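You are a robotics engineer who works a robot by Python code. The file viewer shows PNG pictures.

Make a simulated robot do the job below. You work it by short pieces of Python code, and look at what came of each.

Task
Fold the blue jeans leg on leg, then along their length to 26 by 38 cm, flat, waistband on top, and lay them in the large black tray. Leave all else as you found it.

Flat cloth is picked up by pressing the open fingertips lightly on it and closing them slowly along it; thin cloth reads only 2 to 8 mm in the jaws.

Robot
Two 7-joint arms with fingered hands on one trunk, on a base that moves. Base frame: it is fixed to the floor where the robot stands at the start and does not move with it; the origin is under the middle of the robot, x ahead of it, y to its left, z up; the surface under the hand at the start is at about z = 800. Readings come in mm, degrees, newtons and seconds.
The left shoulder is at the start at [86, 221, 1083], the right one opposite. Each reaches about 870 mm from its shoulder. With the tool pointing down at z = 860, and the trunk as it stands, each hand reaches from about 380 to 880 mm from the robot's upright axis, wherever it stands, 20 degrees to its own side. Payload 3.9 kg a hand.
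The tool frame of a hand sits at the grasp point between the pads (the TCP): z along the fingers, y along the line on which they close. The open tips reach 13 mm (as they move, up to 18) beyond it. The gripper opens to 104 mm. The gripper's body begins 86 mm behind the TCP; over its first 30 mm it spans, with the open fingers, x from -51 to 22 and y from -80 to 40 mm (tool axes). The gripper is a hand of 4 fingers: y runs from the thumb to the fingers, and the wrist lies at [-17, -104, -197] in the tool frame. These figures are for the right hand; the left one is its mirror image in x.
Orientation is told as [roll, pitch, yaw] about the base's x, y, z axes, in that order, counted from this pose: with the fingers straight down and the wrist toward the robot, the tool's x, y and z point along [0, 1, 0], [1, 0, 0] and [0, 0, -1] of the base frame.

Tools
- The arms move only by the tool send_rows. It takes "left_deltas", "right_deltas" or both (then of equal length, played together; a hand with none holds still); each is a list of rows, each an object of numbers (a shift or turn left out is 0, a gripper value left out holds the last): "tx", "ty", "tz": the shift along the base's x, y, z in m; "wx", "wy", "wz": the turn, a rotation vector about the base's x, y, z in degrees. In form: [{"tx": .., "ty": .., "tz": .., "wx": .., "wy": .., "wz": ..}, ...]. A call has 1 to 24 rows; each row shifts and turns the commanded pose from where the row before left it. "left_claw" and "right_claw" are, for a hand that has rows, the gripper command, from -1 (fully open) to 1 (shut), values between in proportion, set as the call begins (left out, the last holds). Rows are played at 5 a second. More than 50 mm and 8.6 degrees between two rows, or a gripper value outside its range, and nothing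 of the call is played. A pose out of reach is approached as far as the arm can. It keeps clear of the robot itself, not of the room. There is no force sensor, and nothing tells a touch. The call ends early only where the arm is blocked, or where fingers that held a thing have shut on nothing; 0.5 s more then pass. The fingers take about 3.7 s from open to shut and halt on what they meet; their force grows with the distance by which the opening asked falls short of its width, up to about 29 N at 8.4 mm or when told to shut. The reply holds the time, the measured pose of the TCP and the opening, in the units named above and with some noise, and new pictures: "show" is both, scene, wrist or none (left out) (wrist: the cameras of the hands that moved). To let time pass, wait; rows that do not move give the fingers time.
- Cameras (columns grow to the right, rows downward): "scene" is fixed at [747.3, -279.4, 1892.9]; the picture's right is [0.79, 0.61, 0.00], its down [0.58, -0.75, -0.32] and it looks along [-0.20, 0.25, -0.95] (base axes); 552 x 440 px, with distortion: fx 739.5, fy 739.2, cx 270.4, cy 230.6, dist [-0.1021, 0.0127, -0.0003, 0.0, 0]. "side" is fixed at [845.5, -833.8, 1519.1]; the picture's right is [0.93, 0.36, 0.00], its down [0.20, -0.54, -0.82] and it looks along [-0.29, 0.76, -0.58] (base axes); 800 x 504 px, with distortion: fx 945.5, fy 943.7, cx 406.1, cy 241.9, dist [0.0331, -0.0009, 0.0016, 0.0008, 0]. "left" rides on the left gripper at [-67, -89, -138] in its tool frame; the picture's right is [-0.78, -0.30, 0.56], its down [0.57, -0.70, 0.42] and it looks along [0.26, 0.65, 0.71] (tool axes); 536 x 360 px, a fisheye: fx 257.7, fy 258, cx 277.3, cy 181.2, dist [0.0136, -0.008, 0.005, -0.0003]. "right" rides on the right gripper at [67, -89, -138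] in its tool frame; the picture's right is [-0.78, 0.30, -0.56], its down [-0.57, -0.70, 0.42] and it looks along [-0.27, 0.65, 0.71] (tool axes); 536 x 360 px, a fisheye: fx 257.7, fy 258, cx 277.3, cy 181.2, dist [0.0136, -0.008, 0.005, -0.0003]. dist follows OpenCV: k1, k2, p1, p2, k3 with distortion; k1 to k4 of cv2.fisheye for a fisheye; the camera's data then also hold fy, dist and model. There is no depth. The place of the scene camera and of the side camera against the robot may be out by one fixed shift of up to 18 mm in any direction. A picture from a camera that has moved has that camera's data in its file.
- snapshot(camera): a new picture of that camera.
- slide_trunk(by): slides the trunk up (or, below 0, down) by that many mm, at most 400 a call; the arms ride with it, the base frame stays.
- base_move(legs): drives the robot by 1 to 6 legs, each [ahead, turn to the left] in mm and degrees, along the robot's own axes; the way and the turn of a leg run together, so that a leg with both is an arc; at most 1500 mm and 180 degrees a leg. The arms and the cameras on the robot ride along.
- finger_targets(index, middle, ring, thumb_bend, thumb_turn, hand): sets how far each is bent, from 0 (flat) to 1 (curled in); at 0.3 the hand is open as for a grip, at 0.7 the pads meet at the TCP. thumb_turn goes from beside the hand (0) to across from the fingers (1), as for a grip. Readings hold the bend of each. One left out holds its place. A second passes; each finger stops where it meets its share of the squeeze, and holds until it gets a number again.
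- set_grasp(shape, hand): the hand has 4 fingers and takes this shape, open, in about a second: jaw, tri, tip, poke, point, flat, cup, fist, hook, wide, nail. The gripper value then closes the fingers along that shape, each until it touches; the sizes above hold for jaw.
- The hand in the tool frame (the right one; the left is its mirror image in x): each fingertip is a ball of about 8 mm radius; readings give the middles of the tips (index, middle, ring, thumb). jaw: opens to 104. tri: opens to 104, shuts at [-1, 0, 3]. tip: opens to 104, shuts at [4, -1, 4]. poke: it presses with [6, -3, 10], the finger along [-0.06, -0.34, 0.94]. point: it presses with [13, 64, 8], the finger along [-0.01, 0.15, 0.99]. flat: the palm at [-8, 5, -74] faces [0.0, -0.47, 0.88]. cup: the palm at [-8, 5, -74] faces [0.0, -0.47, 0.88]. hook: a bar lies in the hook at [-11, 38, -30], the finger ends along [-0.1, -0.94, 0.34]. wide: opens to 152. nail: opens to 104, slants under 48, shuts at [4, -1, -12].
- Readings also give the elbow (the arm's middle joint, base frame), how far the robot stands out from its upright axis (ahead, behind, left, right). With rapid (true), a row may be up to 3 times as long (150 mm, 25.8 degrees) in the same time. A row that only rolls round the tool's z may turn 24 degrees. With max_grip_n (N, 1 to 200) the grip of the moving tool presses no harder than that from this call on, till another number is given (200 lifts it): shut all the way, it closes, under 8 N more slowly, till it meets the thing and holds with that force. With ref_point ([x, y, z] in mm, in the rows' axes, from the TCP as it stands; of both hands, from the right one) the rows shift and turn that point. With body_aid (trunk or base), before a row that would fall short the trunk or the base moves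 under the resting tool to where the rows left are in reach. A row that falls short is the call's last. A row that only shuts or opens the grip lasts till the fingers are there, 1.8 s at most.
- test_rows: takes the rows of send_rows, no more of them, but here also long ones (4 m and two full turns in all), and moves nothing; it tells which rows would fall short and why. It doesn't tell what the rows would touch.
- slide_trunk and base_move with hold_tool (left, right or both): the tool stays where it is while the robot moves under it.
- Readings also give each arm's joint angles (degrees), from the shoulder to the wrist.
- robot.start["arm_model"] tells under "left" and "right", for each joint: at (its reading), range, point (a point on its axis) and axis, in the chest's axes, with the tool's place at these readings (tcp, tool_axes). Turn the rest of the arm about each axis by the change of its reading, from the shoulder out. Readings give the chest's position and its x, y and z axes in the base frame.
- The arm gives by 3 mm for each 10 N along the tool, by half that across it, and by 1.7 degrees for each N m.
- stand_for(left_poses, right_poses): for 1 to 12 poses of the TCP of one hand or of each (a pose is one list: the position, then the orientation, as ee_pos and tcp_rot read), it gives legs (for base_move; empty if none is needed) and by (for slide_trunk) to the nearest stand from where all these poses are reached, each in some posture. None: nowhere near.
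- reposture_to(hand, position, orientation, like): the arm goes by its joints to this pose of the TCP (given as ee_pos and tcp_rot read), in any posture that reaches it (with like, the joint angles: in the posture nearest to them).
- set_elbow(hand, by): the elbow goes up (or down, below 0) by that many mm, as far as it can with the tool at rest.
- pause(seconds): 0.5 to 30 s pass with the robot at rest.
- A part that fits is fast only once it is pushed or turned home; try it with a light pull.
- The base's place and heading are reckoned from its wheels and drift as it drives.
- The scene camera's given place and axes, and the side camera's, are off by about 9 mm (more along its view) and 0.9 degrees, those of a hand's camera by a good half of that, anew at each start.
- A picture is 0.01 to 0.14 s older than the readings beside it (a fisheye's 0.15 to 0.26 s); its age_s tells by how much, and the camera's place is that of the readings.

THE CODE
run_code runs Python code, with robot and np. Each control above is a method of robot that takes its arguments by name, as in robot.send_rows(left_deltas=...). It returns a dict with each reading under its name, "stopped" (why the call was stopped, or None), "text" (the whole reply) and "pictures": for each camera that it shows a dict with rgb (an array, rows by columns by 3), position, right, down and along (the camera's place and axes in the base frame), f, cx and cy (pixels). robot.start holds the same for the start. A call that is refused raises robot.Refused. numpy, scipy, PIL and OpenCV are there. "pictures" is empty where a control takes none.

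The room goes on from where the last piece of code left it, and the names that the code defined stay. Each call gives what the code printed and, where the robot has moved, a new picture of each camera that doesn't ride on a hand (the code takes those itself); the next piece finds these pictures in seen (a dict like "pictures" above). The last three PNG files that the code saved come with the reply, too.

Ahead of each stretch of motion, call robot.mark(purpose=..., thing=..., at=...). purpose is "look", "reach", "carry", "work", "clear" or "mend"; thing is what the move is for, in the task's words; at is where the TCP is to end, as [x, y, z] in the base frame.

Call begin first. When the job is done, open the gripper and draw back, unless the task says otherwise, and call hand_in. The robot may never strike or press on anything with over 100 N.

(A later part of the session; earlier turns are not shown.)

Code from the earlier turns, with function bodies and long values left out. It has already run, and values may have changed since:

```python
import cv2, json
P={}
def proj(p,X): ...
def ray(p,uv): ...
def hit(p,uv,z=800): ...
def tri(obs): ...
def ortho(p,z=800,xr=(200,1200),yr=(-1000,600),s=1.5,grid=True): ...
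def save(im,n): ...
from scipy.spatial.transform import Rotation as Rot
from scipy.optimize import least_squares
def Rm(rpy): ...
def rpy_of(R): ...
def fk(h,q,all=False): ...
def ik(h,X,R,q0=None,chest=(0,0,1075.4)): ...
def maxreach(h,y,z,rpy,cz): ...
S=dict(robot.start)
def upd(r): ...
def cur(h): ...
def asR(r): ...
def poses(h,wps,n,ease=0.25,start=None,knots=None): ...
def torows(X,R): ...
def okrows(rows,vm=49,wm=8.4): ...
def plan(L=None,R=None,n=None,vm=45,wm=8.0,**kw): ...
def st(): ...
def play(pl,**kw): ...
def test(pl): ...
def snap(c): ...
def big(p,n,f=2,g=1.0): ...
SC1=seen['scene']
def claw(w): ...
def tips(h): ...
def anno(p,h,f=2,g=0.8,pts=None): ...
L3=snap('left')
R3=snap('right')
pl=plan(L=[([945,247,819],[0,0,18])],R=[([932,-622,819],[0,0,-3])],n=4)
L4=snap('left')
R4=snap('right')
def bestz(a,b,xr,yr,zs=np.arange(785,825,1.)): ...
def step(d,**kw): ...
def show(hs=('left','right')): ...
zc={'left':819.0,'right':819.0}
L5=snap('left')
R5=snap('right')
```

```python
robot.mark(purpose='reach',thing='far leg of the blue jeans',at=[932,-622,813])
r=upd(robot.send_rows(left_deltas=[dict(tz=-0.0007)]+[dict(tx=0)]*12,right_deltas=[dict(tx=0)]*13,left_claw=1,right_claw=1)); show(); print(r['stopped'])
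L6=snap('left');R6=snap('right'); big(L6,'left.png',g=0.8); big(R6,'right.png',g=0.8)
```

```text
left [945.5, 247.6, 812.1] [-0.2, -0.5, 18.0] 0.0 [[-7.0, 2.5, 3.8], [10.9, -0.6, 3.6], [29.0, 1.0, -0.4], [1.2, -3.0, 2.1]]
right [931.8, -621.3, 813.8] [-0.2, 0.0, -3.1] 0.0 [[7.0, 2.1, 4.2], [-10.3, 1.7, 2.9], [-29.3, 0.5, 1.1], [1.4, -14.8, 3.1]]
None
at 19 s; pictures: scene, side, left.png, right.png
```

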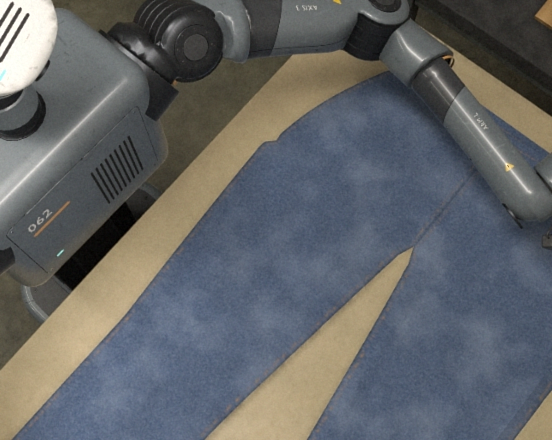

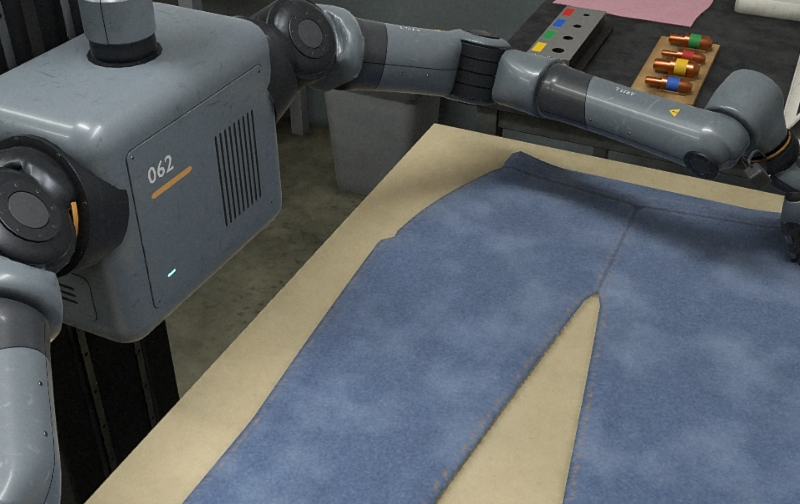

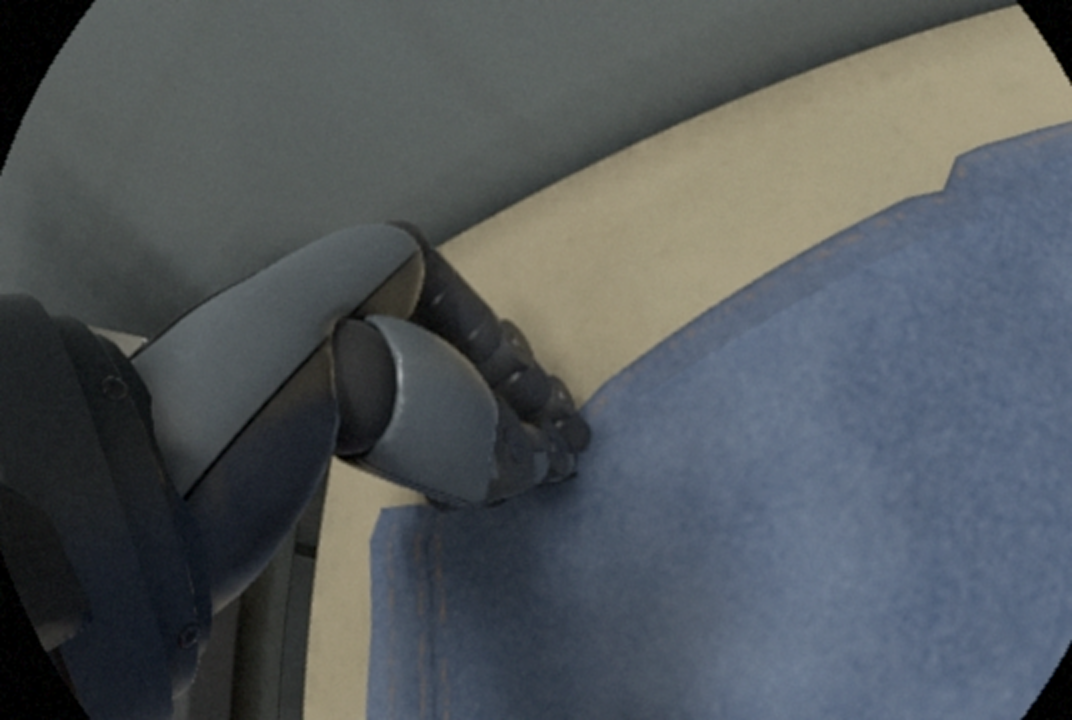

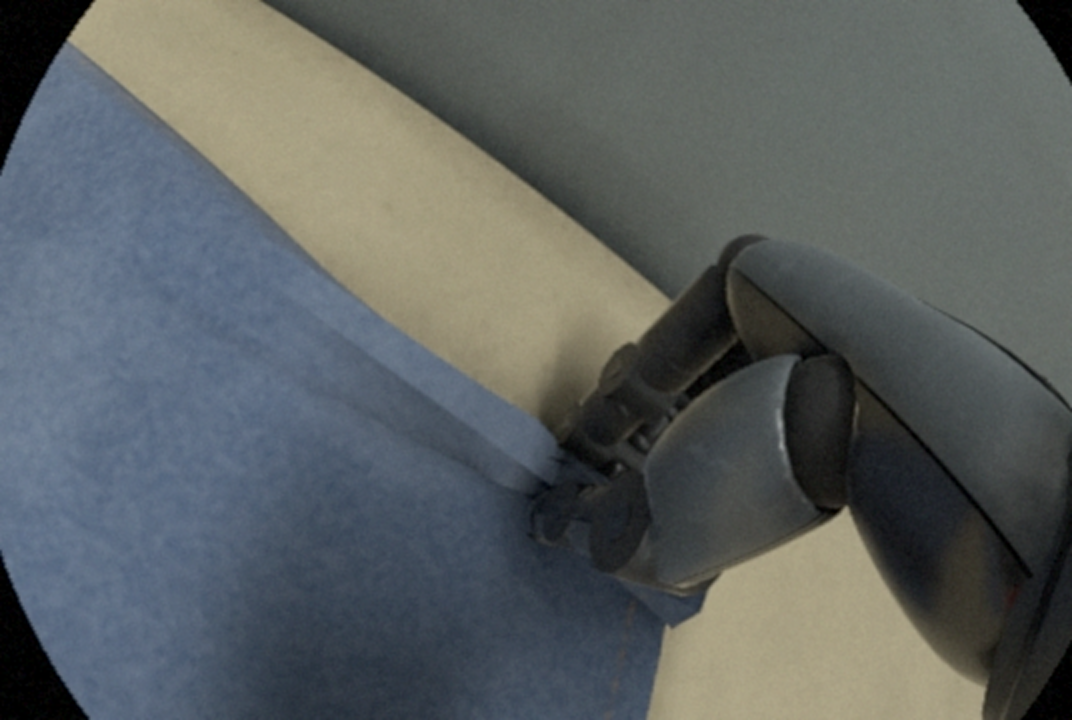

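```python
robot.mark(purpose='mend',thing='far hip of the blue jeans',at=[943,247,810])
upd(robot.send_rows(left_deltas=[dict(tz=0.008)]+[dict(tx=-0.0003)]*8+[dict(tz=-0.003)]*3+[dict(tz=-0.0013)],left_claw=claw(62)))
zc['left']=811.3-2.3
print(zc); show()
L7=snap('left'); big(L7,'left.png',g=0.8)
```

```text
{'left': 809.0, 'right': 812.0}
left [943.0, 247.8, 811.4] [-0.2, -0.5, 18.1] 61.6 [[-10.1, 38.9, 4.4], [11.3, 38.8, 4.2], [33.4, 39.6, 0.4], [-0.3, -40.2, 3.6]]
right [931.8, -621.4, 813.8] [-0.2, 0.0, -3.1] 0.0 [[7.0, 2.1, 4.2], [-10.3, 1.7, 2.9], [-29.3, 0.5, 1.1], [0.9, -14.1, 3.1]]
at 22 s; pictures: scene, side, left.png
```

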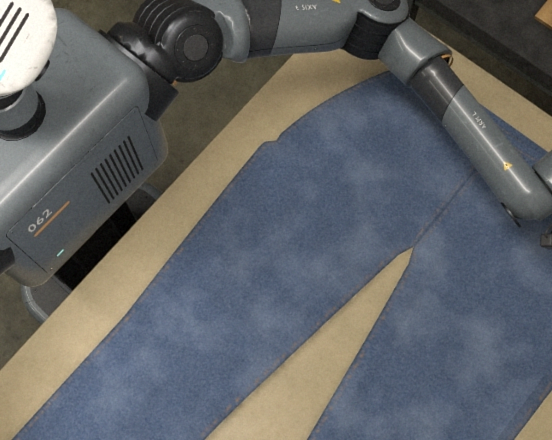

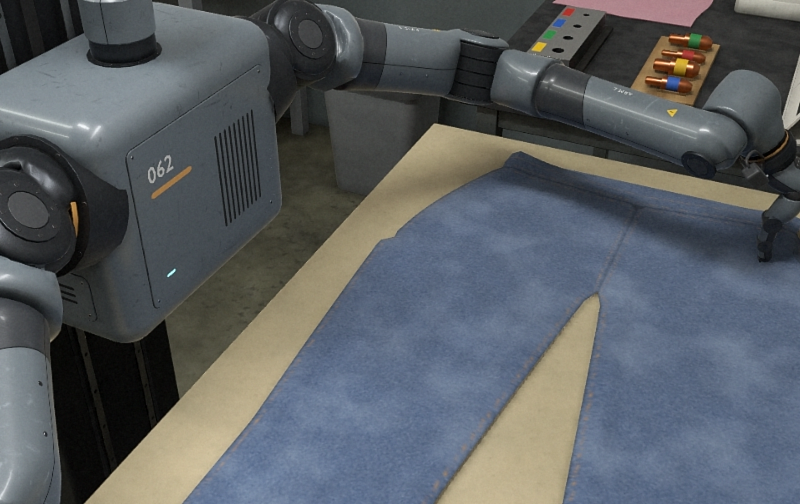

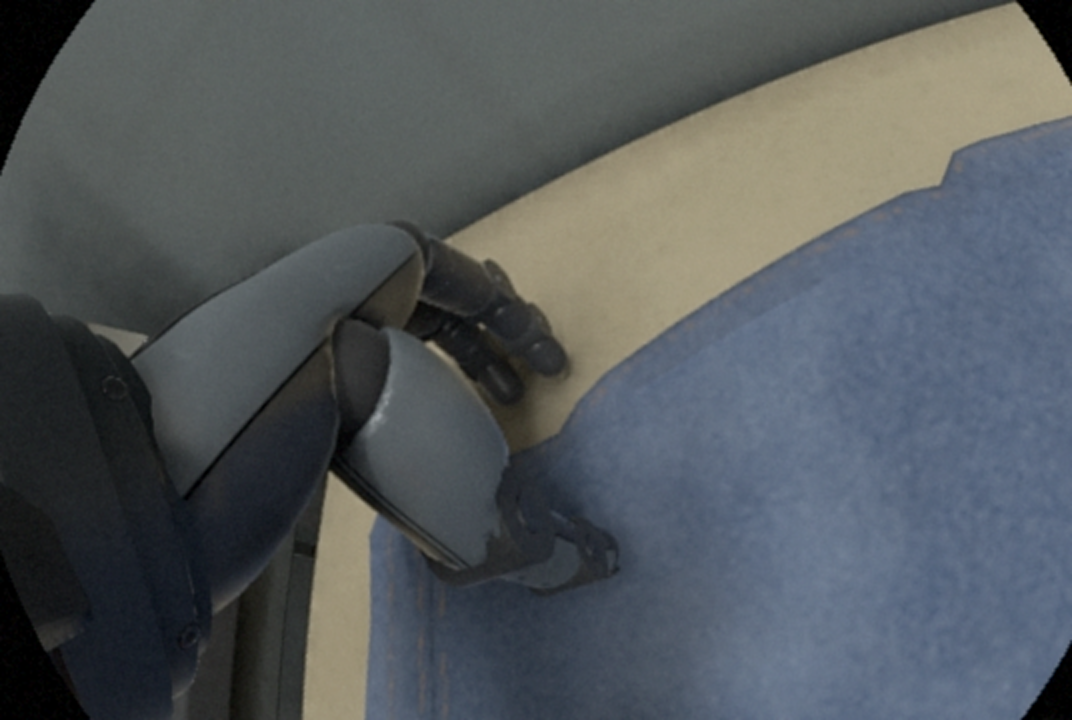

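```python
r=upd(robot.send_rows(left_deltas=[dict(tx=-0.0005,ty=-0.00016)]*8+[dict(tx=0)]*5,left_claw=1)); show(); print(r['stopped'])
L8=snap('left'); big(L8,'left.png',g=0.8)
```

```text
left [939.4, 245.6, 811.7] [-0.3, -0.5, 18.0] 0.0 [[-6.8, -2.0, 3.0], [10.8, -0.5, 4.0], [28.8, 1.3, 1.5], [0.0, -17.4, 1.6]]
right [931.6, -621.8, 813.8] [-0.2, -0.1, -3.2] 0.0 [[7.0, 2.1, 4.2], [-10.3, 1.7, 2.9], [-29.3, 0.5, 1.1], [0.9, -14.5, 2.8]]
None
at 27 s; pictures: scene, side, left.png
```

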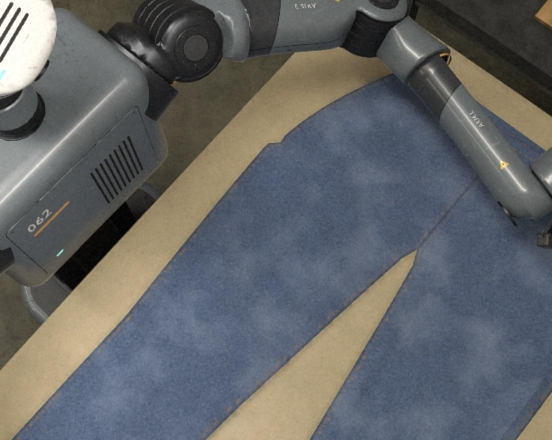

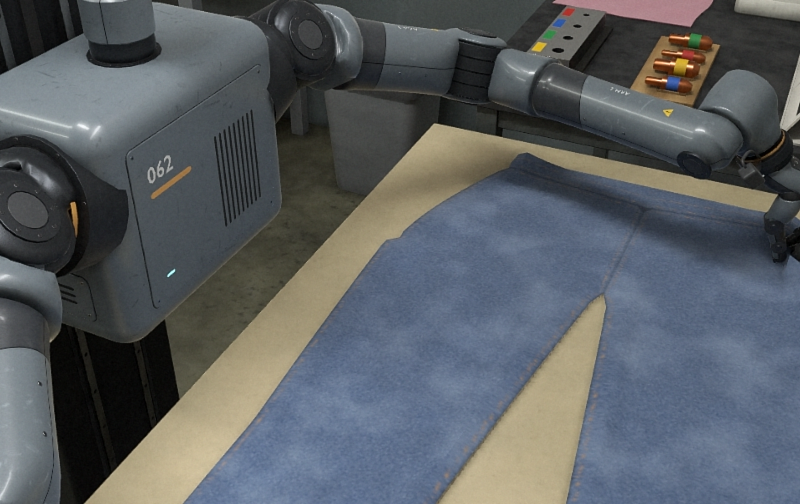

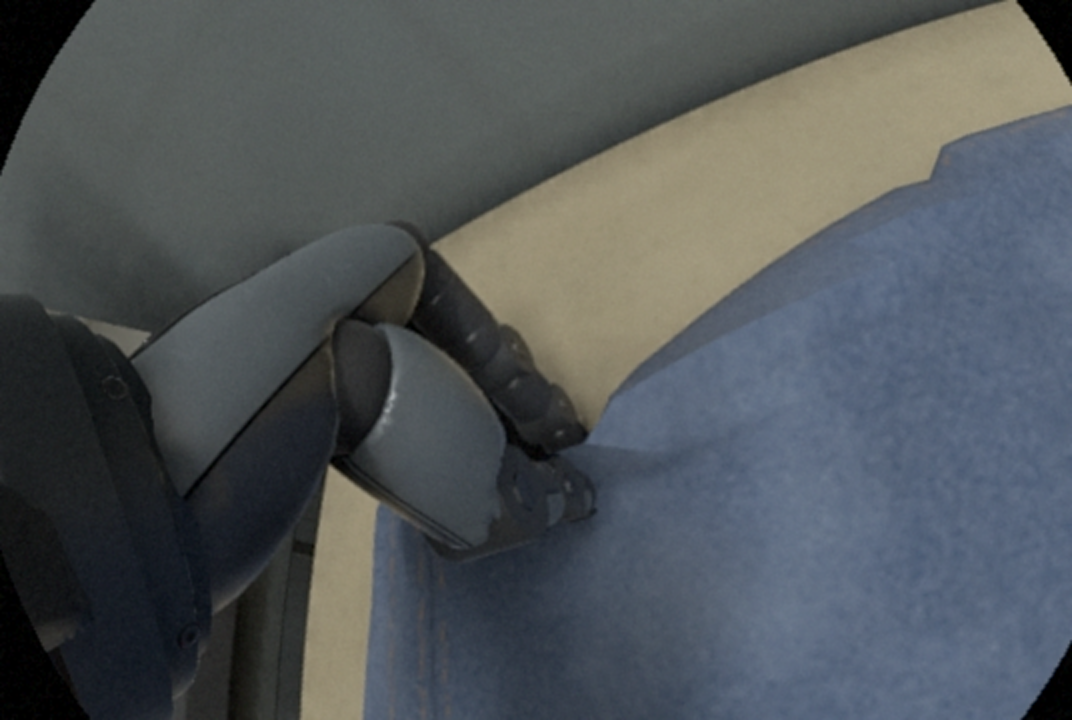

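```python
robot.mark(purpose='work',thing='fold the blue jeans leg on leg',at=[470,-598,830])
pl=plan(L=[([925,247,850],[0,-3,16]),([885,249,900],[0,-8,12])],R=[([912,-621,858],[0,-3,-3]),([862,-618,915],[0,-8,-3])],vm=25)
play(pl); show()
L9=snap('left');R9=snap('right'); big(L9,'left.png',g=0.8); big(R9,'right.png',g=0.8)
```

```text
left [885.1, 248.5, 896.8] [0.0, -7.7, 12.1] 0.0 [[-6.9, -0.7, 2.6], [10.8, -0.5, 4.0], [28.8, 1.3, 1.5], [0.0, -17.4, 1.6]]
right [862.6, -617.6, 912.0] [-0.1, -8.0, -2.9] 0.0 [[7.0, 2.1, 4.2], [-10.9, 1.8, 4.5], [-29.3, 0.5, 1.1], [0.8, -14.3, 2.5]]
at 29 s; pictures: scene, side, left.png, right.png
```

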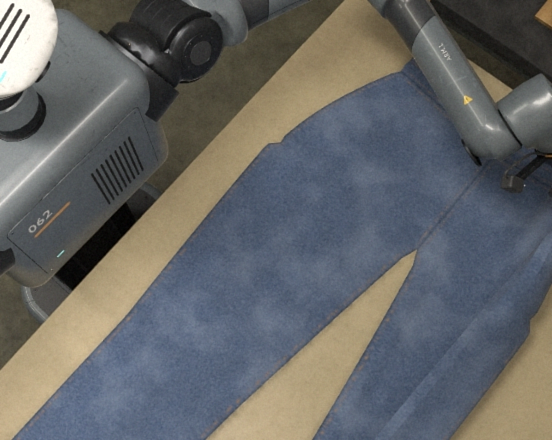

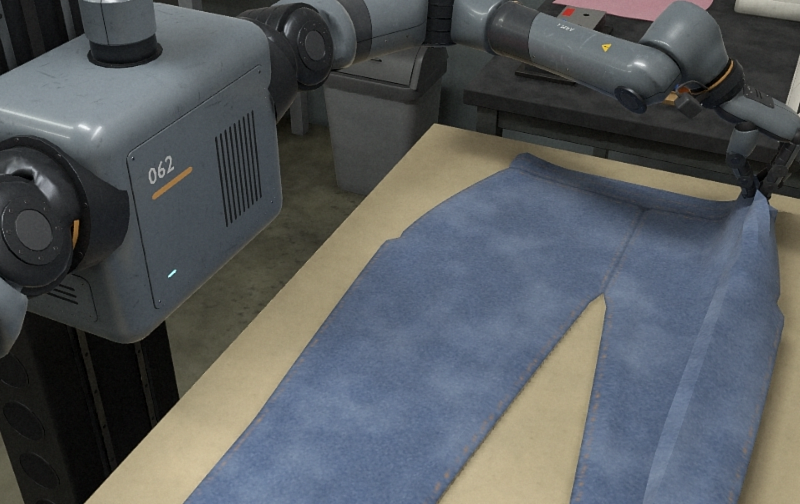

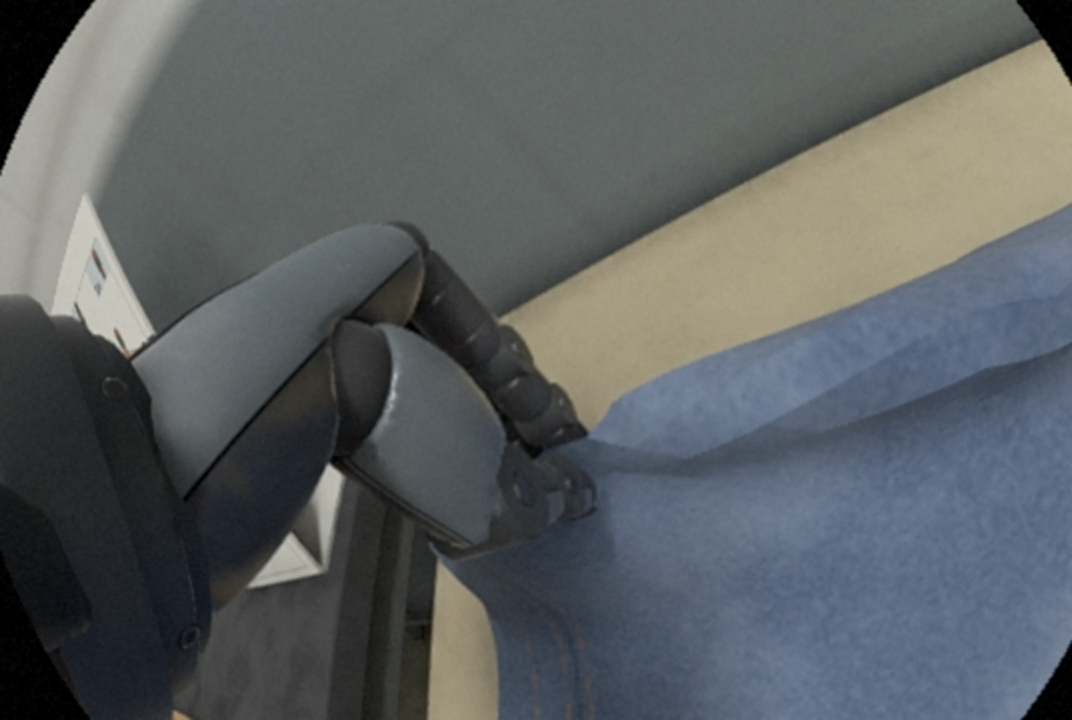

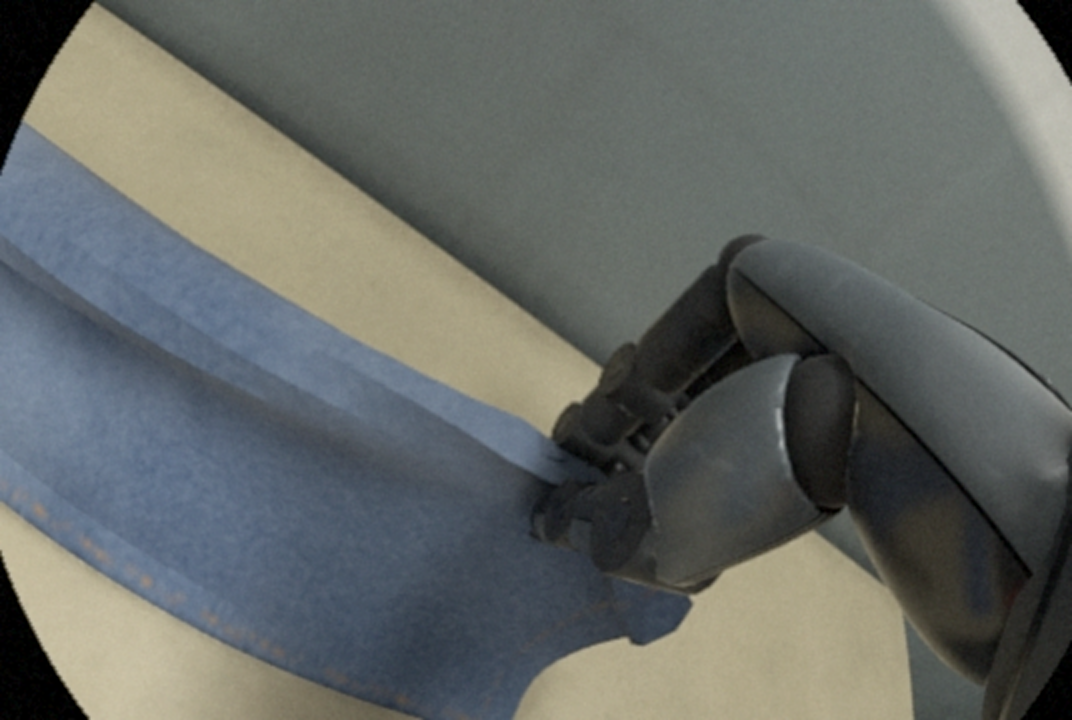

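```python
pl=plan(L=[([820,253,945],[0,-12,8]),([743,257,972],[0,-15,4]),([670,262,945],[0,-18,0]),([615,265,890],[0,-20,-3])],
        R=[([780,-614,975],[0,-12,-3]),([682,-610,1000],[0,-15,-3]),([600,-606,952],[0,-18,-3]),([530,-602,892],[0,-20,-3])],vm=30,knots=[.25,.52,.78,1])
t=robot.test_rows(**pl)['text']; print(len(pl['left_deltas']),t)
if 'fall short' not in t:
    play(pl); show()
    L10=snap('left');R10=snap('right'); big(L10,'left.png',g=0.8); big(R10,'right.png',g=0.8)
```

```text
17 left hand would fall short: row 13, 14, 15, 16 (row 13: joint 1, 4 at its end (1 is at the shoulder); short by 9.0 mm and 0.0 degrees; another posture of the arm reaches the last pose; with body_aid the robot looks for a place from which the rows are in reach)
right hand would fall short: row 12, 13, 14, 15, 16, 17 (row 12: joint 1, 4 at its end (1 is at the shoulder); short by 24.0 mm and 1.0 degrees; another posture of the arm reaches the last pose; with body_aid the robot looks for a place from which the rows are in reach)
left fingertips at the last pose, as now bent (base frame): [[614.0, 258.0, 888.0], [617.0, 276.0, 887.0], [618.0, 294.0, 890.0], [599.0, 266.0, 883.0]]
right fingertips at the last pose, as now bent (base frame): [[533.0, -596.0, 890.0], [532.0, -614.0, 890.0], [529.0, -632.0, 893.0], [518.0, -601.0, 886.0]]
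at 31 s; pictures: scene, side
```

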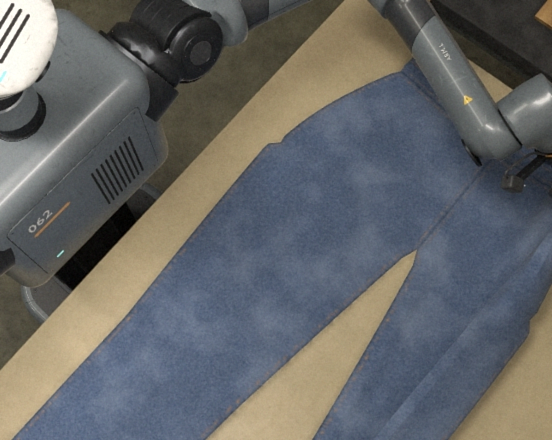

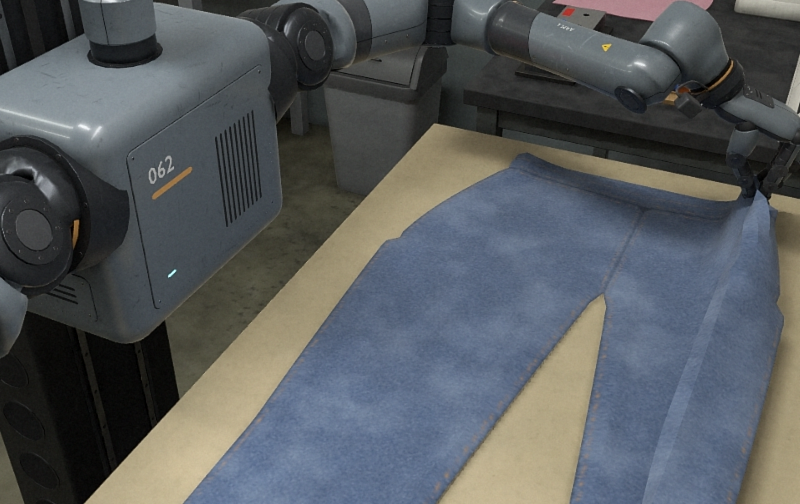

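```python
pl=plan(L=[([820,253,945],[0,-12,8]),([750,257,970],[0,-15,4])],
        R=[([780,-614,975],[0,-12,-3]),([690,-610,998],[0,-15,-3])],vm=30,knots=[.5,1])
t=robot.test_rows(**pl)['text']; print(len(pl['left_deltas']),t)
if 'fall short' not in t:
    play(pl); show()
    r=upd(robot.base_move(legs=[[-225,0]],hold_tool='both')); st()
    L10=snap('left');R10=snap('right'); big(L10,'left.png',g=0.8); big(R10,'right.png',g=0.8)
```

```text
9 every row is in reach
left fingertips at the last pose, as now bent (base frame): [[750.0, 250.0, 968.0], [750.0, 269.0, 967.0], [749.0, 286.0, 970.0], [733.0, 256.0, 964.0]]
right fingertips at the last pose, as now bent (base frame): [[693.0, -604.0, 996.0], [692.0, -622.0, 996.0], [689.0, -640.0, 999.0], [677.0, -609.0, 993.0]]
left [749.8, 256.3, 969.9] [0.3, -15.3, 3.7] 0.0 [[-6.9, -0.7, 2.6], [10.8, -0.5, 4.0], [28.8, 1.3, 1.5], [-1.0, -16.7, 2.2]]
right [689.7, -610.4, 998.2] [0.1, -15.1, -3.2] 0.0 [[6.8, 3.2, 3.8], [-10.9, 1.8, 4.5], [-29.3, 0.5, 1.1], [0.8, -14.3, 2.5]]
left [751.8, 251.3, 969.8] [0.3, -15.0, 3.2] w 0.0 elbow [262.1, 311.0, 1045.8] q [42.8, 74.3, -29.6, 88.8, 56.3, -55.1, 32.4]
right [687.8, -614.4, 998.0] [0.4, -15.1, -3.2] w 0.0 elbow [198.9, -639.1, 1054.1] q [46.0, 74.2, -28.3, 90.4, 64.1, -56.6, 24.3]
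t 39.2 base [8.5, -148.8, -4.3] chest [9.8, -148.9, 1072.7] stopped None
at 39 s; pictures: scene, side, left.png, right.png
```

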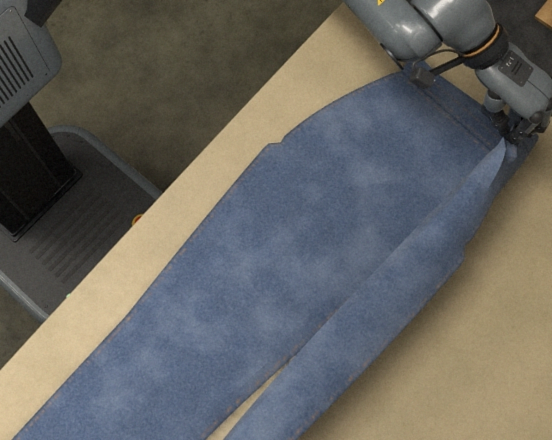

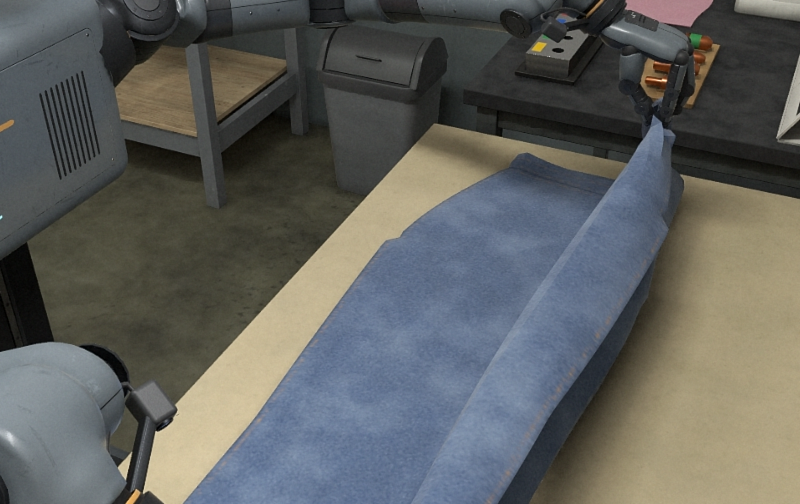

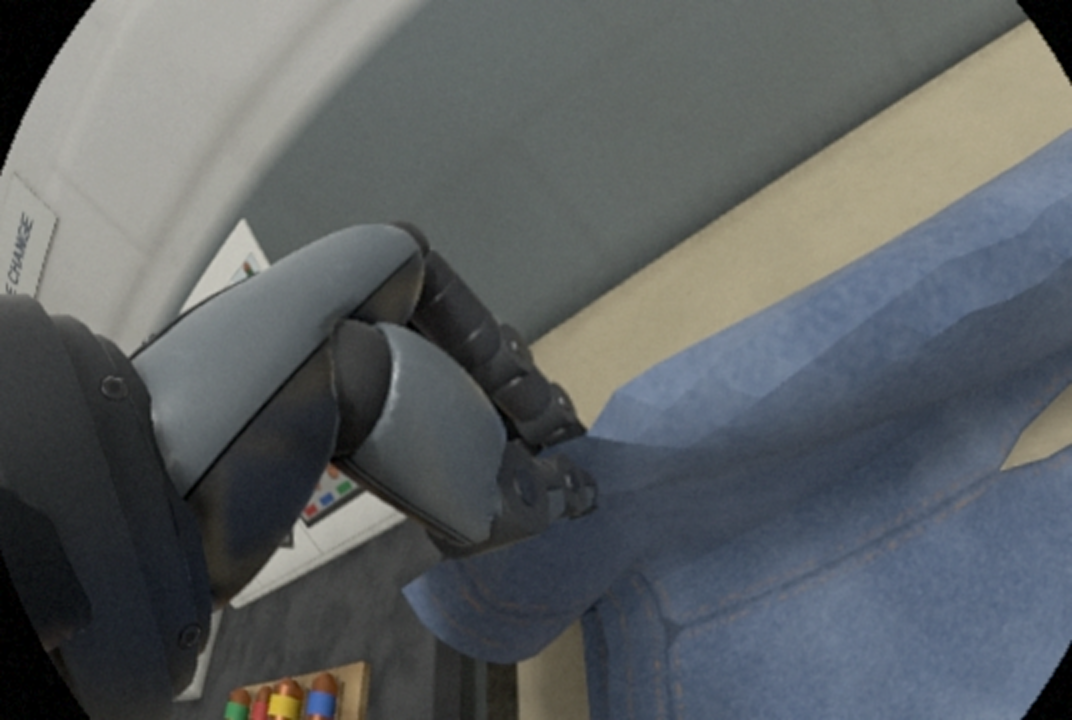

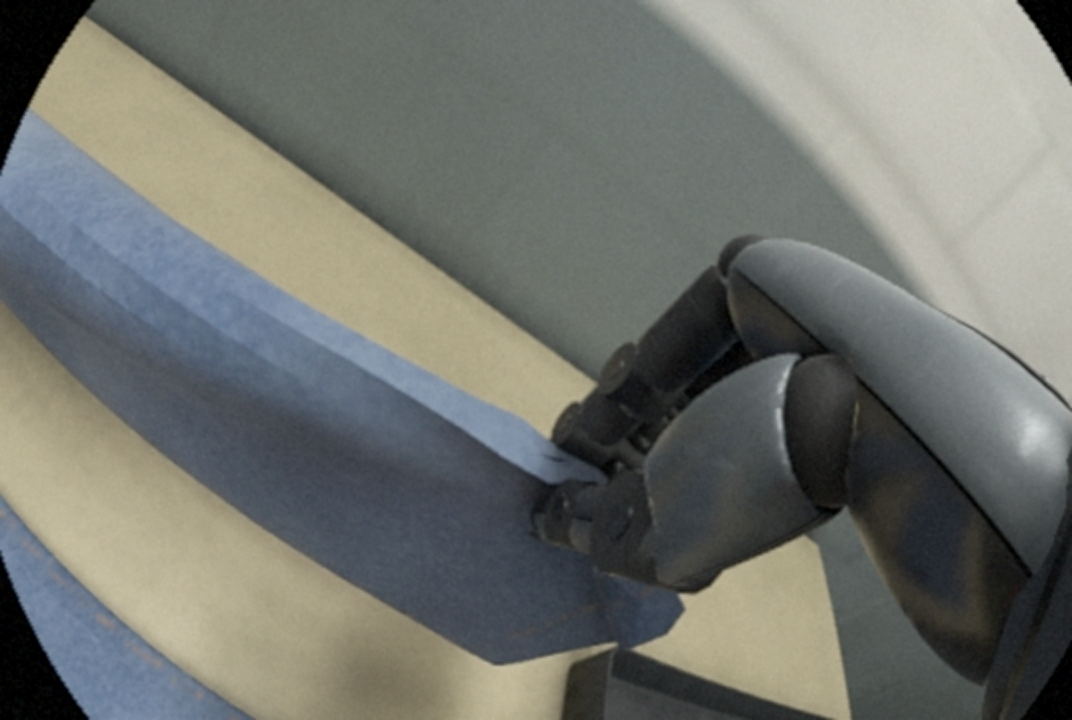

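```python
pl=plan(L=[([670,258,948],[0,-20,0]),([612,262,892],[0,-27,-3])],
        R=[([600,-608,955],[0,-20,-3]),([528,-604,895],[0,-27,-3])],vm=28,knots=[.5,1])
t=robot.test_rows(**pl)['text']; print(len(pl['left_deltas']),t)
if 'fall short' not in t:
    play(pl); st()
    L11=snap('left');R11=snap('right'); big(L11,'left.png',g=0.8); big(R11,'right.png',g=0.8)
```

```text
9 every row is in reach
left fingertips at the last pose, as now bent (base frame): [[612.0, 255.0, 889.0], [614.0, 273.0, 889.0], [614.0, 291.0, 892.0], [597.0, 262.0, 883.0]]
right fingertips at the last pose, as now bent (base frame): [[532.0, -597.0, 893.0], [530.0, -615.0, 892.0], [527.0, -633.0, 895.0], [516.0, -603.0, 886.0]]
left [611.7, 261.2, 892.3] [-0.2, -27.0, -3.0] w 0.0 elbow [87.0, 355.9, 1030.9] q [-23.3, 80.7, 9.4, 117.5, 33.0, -26.2, 50.6]
right [527.6, -603.7, 895.3] [0.0, -27.0, -3.0] w 0.0 elbow [-2.9, -652.8, 1012.9] q [-25.8, 75.9, 12.6, 125.0, 32.1, -30.9, 47.4]
t 43.1 base [8.6, -148.8, -4.3] chest [9.8, -148.8, 1072.8] stopped None
at 43 s; pictures: scene, side, left.png, right.png
```

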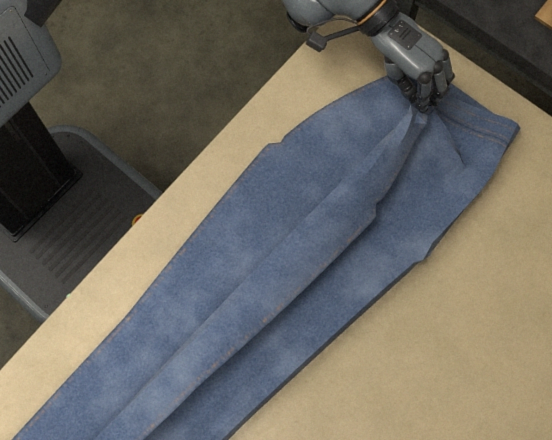

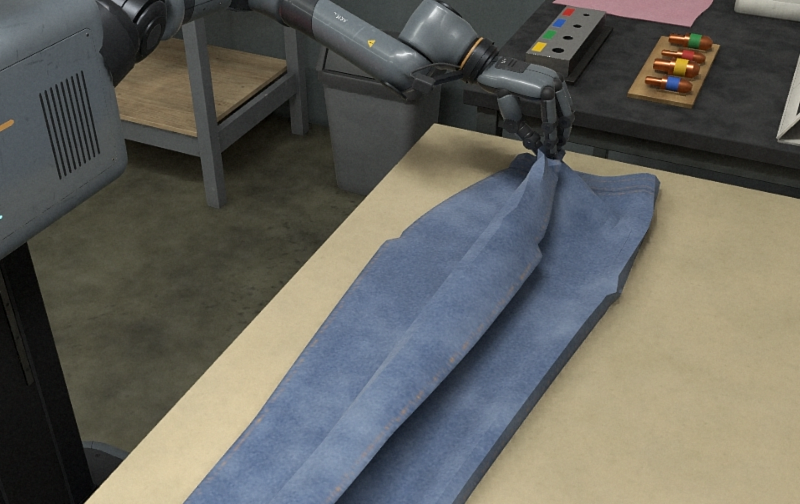

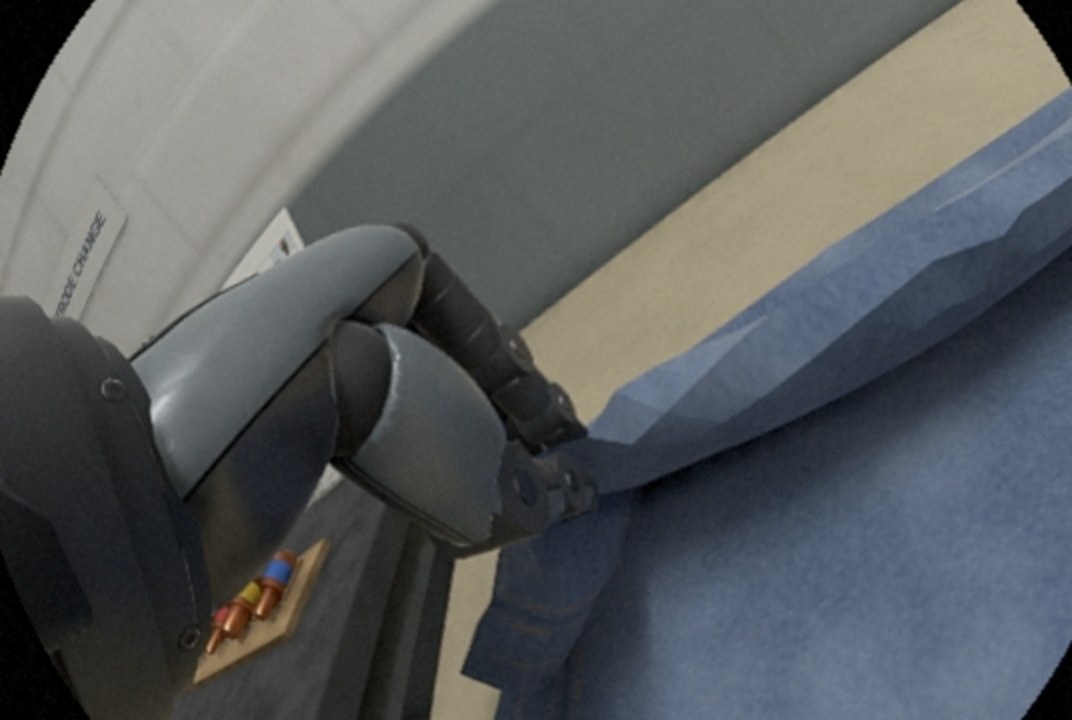

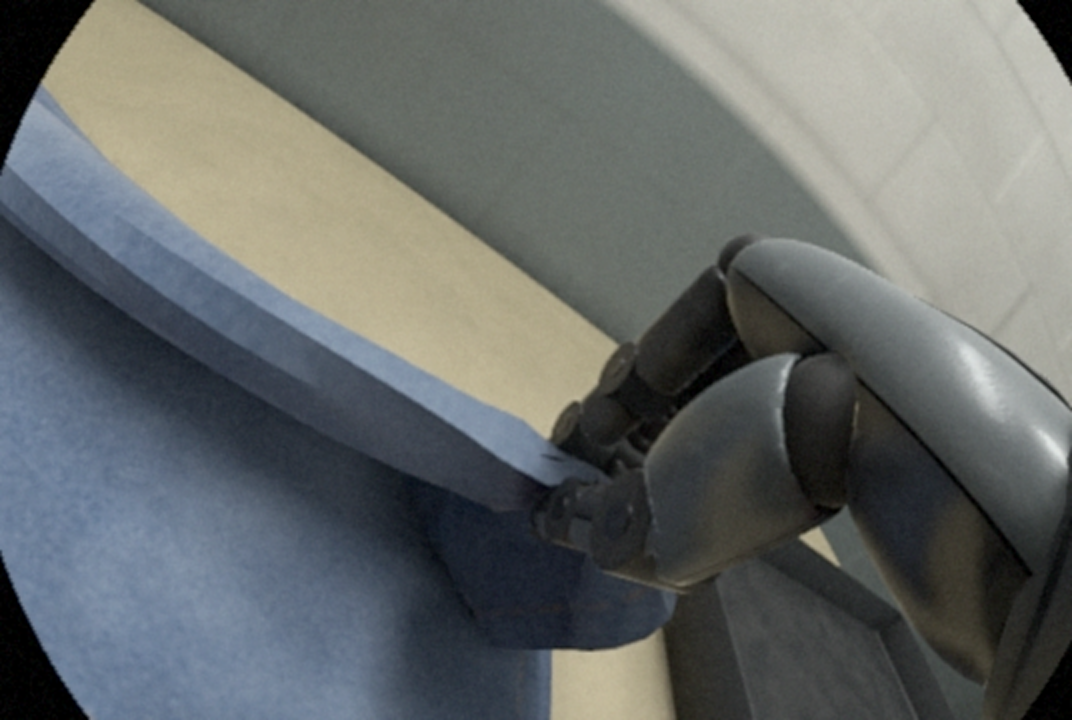

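```python
def tips0(h):
    s=robot.start; return np.array(s[h+'_fingertips'])@Rm(s[h+'_tcp_rot']).T+np.array(s[h+'_ee_pos'])
TL,TR=tips0('left'),tips0('right')
obs={'scene':[((729,98,804),(413,246)),((737,305,804),(488,151)),((532,333,806),(398,68)),((437,97,805),(265,142)),(TR[0],(177,321)),(TR[1],(166,336)),(TR[2],(153,348)),(TL[0],(311,124)),(TL[3],(244,67))],
     'side':[((729,98,804),(598,292)),((737,305,804),(636,207)),((532,333,806),(504,166)),((437,97,805),(382,238)),((376,439,800),(434,124)),(TR[2],(321,371)),(TR[3],(226,318)),(TL[0],(445,120)),(TL[3],(356,99))]}
def adj(p,c):
    q=dict(p); R=Rot.from_rotvec(c[3:],degrees=True).as_matrix()
    q['position']=p['position']+c[:3]
    for k in('right','down','along'): q[k]=R@p[k]
    return q
CAL={}
for c in obs:
    X=np.array([o[0] for o in obs[c]],float);U=np.array([o[1] for o in obs[c]],float)
    f=lambda v: np.r_[((proj(adj(P[c],v),X)-U)/2.5).ravel(),v[:3]/14,v[3:]/0.8]
    s=least_squares(f,np.zeros(6)); CAL[c]=s.x; print(c,s.x.round(2),(s.fun[:-6]*2.5).round(1))
def fx(c,p=None): return adj(seen[c] if p is None else p,CAL[c])
XR=(300,900);YR=(-500,500)
save(np.vstack([ortho(fx('scene',SC1),805,XR,YR,1.0),ortho(fx('scene'),805,XR,YR,1.0)]),'o1.png')
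save(ortho(fx('side'),805,XR,YR,1.0),'o2.png')
save(cv2.resize(big(R11,None,1,0.5)[190:360,150:400],None,fx=4,fy=4,interpolation=cv2.INTER_CUBIC),'a.png')
for uv in [(205,240),(220,285),(242,320),(275,324),(275,358),(333,315)]: print(uv,hit(R11,uv,806),hit(R11,uv,830))
```

```text
scene [-12.8 -11.4   2.8  -1.   -0.9  -1.1] [ 4.3  1.   3.   0.3 -2.2  2.5  0.5  0.9 -1.9 -1.1 -0.3 -2.3 -0.2 -1.
 -2.  -0.9 -1.3  1.4]
side [ -7.2 -17.3  10.7  -0.   -0.6   0.8] [ 3.3 -1.3  2.3  0.5 -0.4  2.1  1.6  0.9 -3.7 -2.4 -2.6 -1.3  1.4  0.2
 -1.1  2.  -1.4 -0.5]
(205, 240) [ 584.6 -582.1  806. ] [ 557.5 -574.7  830. ]
(220, 285) [ 540.  -607.6  806. ] [ 519.1 -596.7  830. ]
(242, 320) [ 513.2 -633.9  806. ] [ 496.  -619.3  830. ]
(275, 324) [ 523.  -670.9  806. ] [ 504.5 -651.2  830. ]
(275, 358) [ 485.9 -669.9  806. ] [ 472.5 -650.3  830. ]
(333, 315) [ 567.2 -765.6  806. ] [ 542.5 -732.6  830. ]
at 43 s; pictures: o1.png, o2.png, a.png
```

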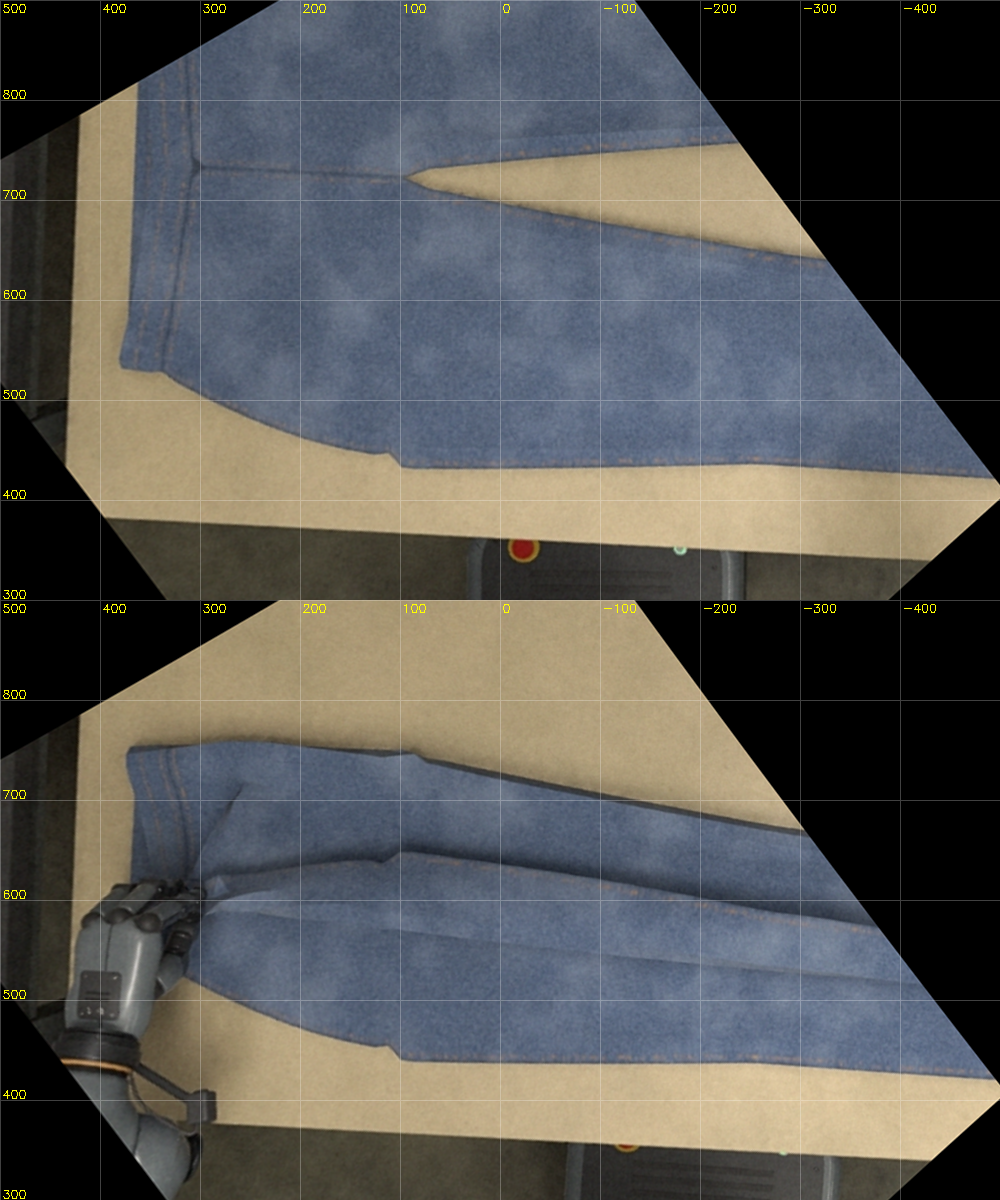

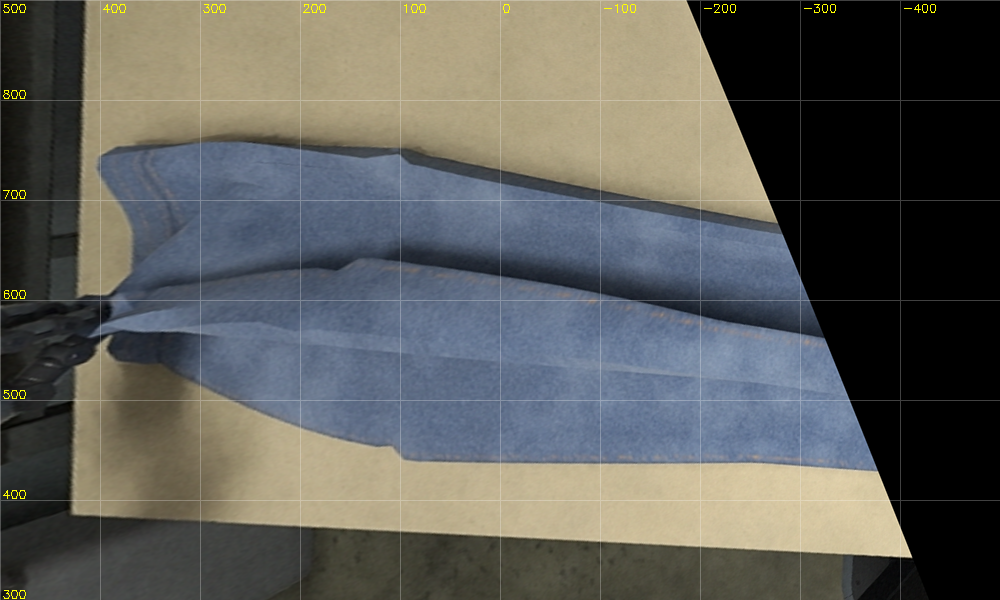

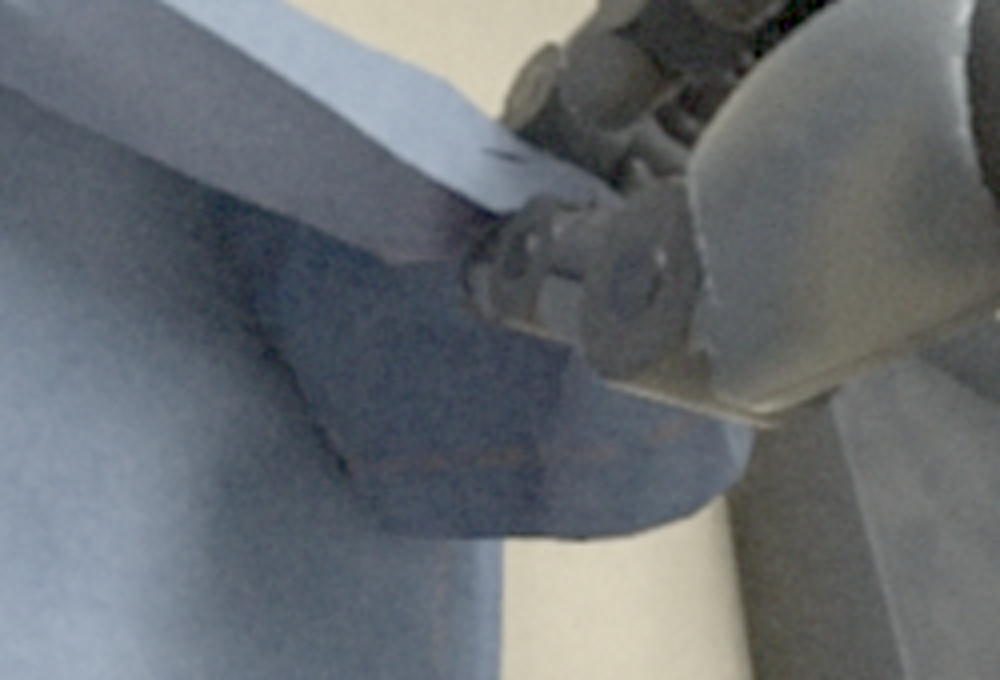

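```python
def onsphere(p,uv,c,r):
    d=ray(p,uv); o=p['position']-np.array(c); b=o@d; D=b*b-(o@o-r*r)
    return [p['position']+d*(-b+s*np.sqrt(max(D,0))) for s in(-1,1)]
print(onsphere(R10,(247.5,331),(680,-614,990),141))
pl=plan(L=[([606,262,897],[0,-45,-3])],R=[([565,-605,958],[0,-52,-3])],vm=22,wm=6)
t=robot.test_rows(**pl)['text']; print(len(pl['left_deltas']),t)
if 'fall short' not in t:
    robot.mark(purpose='mend',thing='tucked hem corner of the blue jeans',at=[565,-605,958])
    play(pl); st()
    L12=snap('left');R12=snap('right'); big(L12,'left.png',g=0.7); big(R12,'right.png',g=0.6)
```

```text
[array([ 582.6, -559.4, 1076.1]), array([ 665.9, -677.1,  864.7])]
6 every row is in reach
left fingertips at the last pose, as now bent (base frame): [[608.0, 256.0, 895.0], [609.0, 274.0, 894.0], [609.0, 292.0, 897.0], [595.0, 263.0, 884.0]]
right fingertips at the last pose, as now bent (base frame): [[570.0, -599.0, 958.0], [568.0, -617.0, 957.0], [564.0, -635.0, 958.0], [558.0, -604.0, 945.0]]
left [607.1, 261.6, 896.5] [0.0, -44.9, -3.0] w 0.0 elbow [50.0, 310.0, 915.9] q [-21.5, 54.7, 10.1, 117.3, 10.1, -16.2, 46.1]
right [565.1, -604.2, 956.7] [-0.1, -51.9, -2.8] w 0.0 elbow [11.0, -601.8, 897.1] q [-14.5, 51.5, 9.5, 120.9, 8.9, -18.9, 44.1]
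t 45.2 base [8.6, -148.8, -4.3] chest [9.9, -148.8, 1072.8] stopped None
at 45 s; pictures: scene, side, left.png, right.png
```

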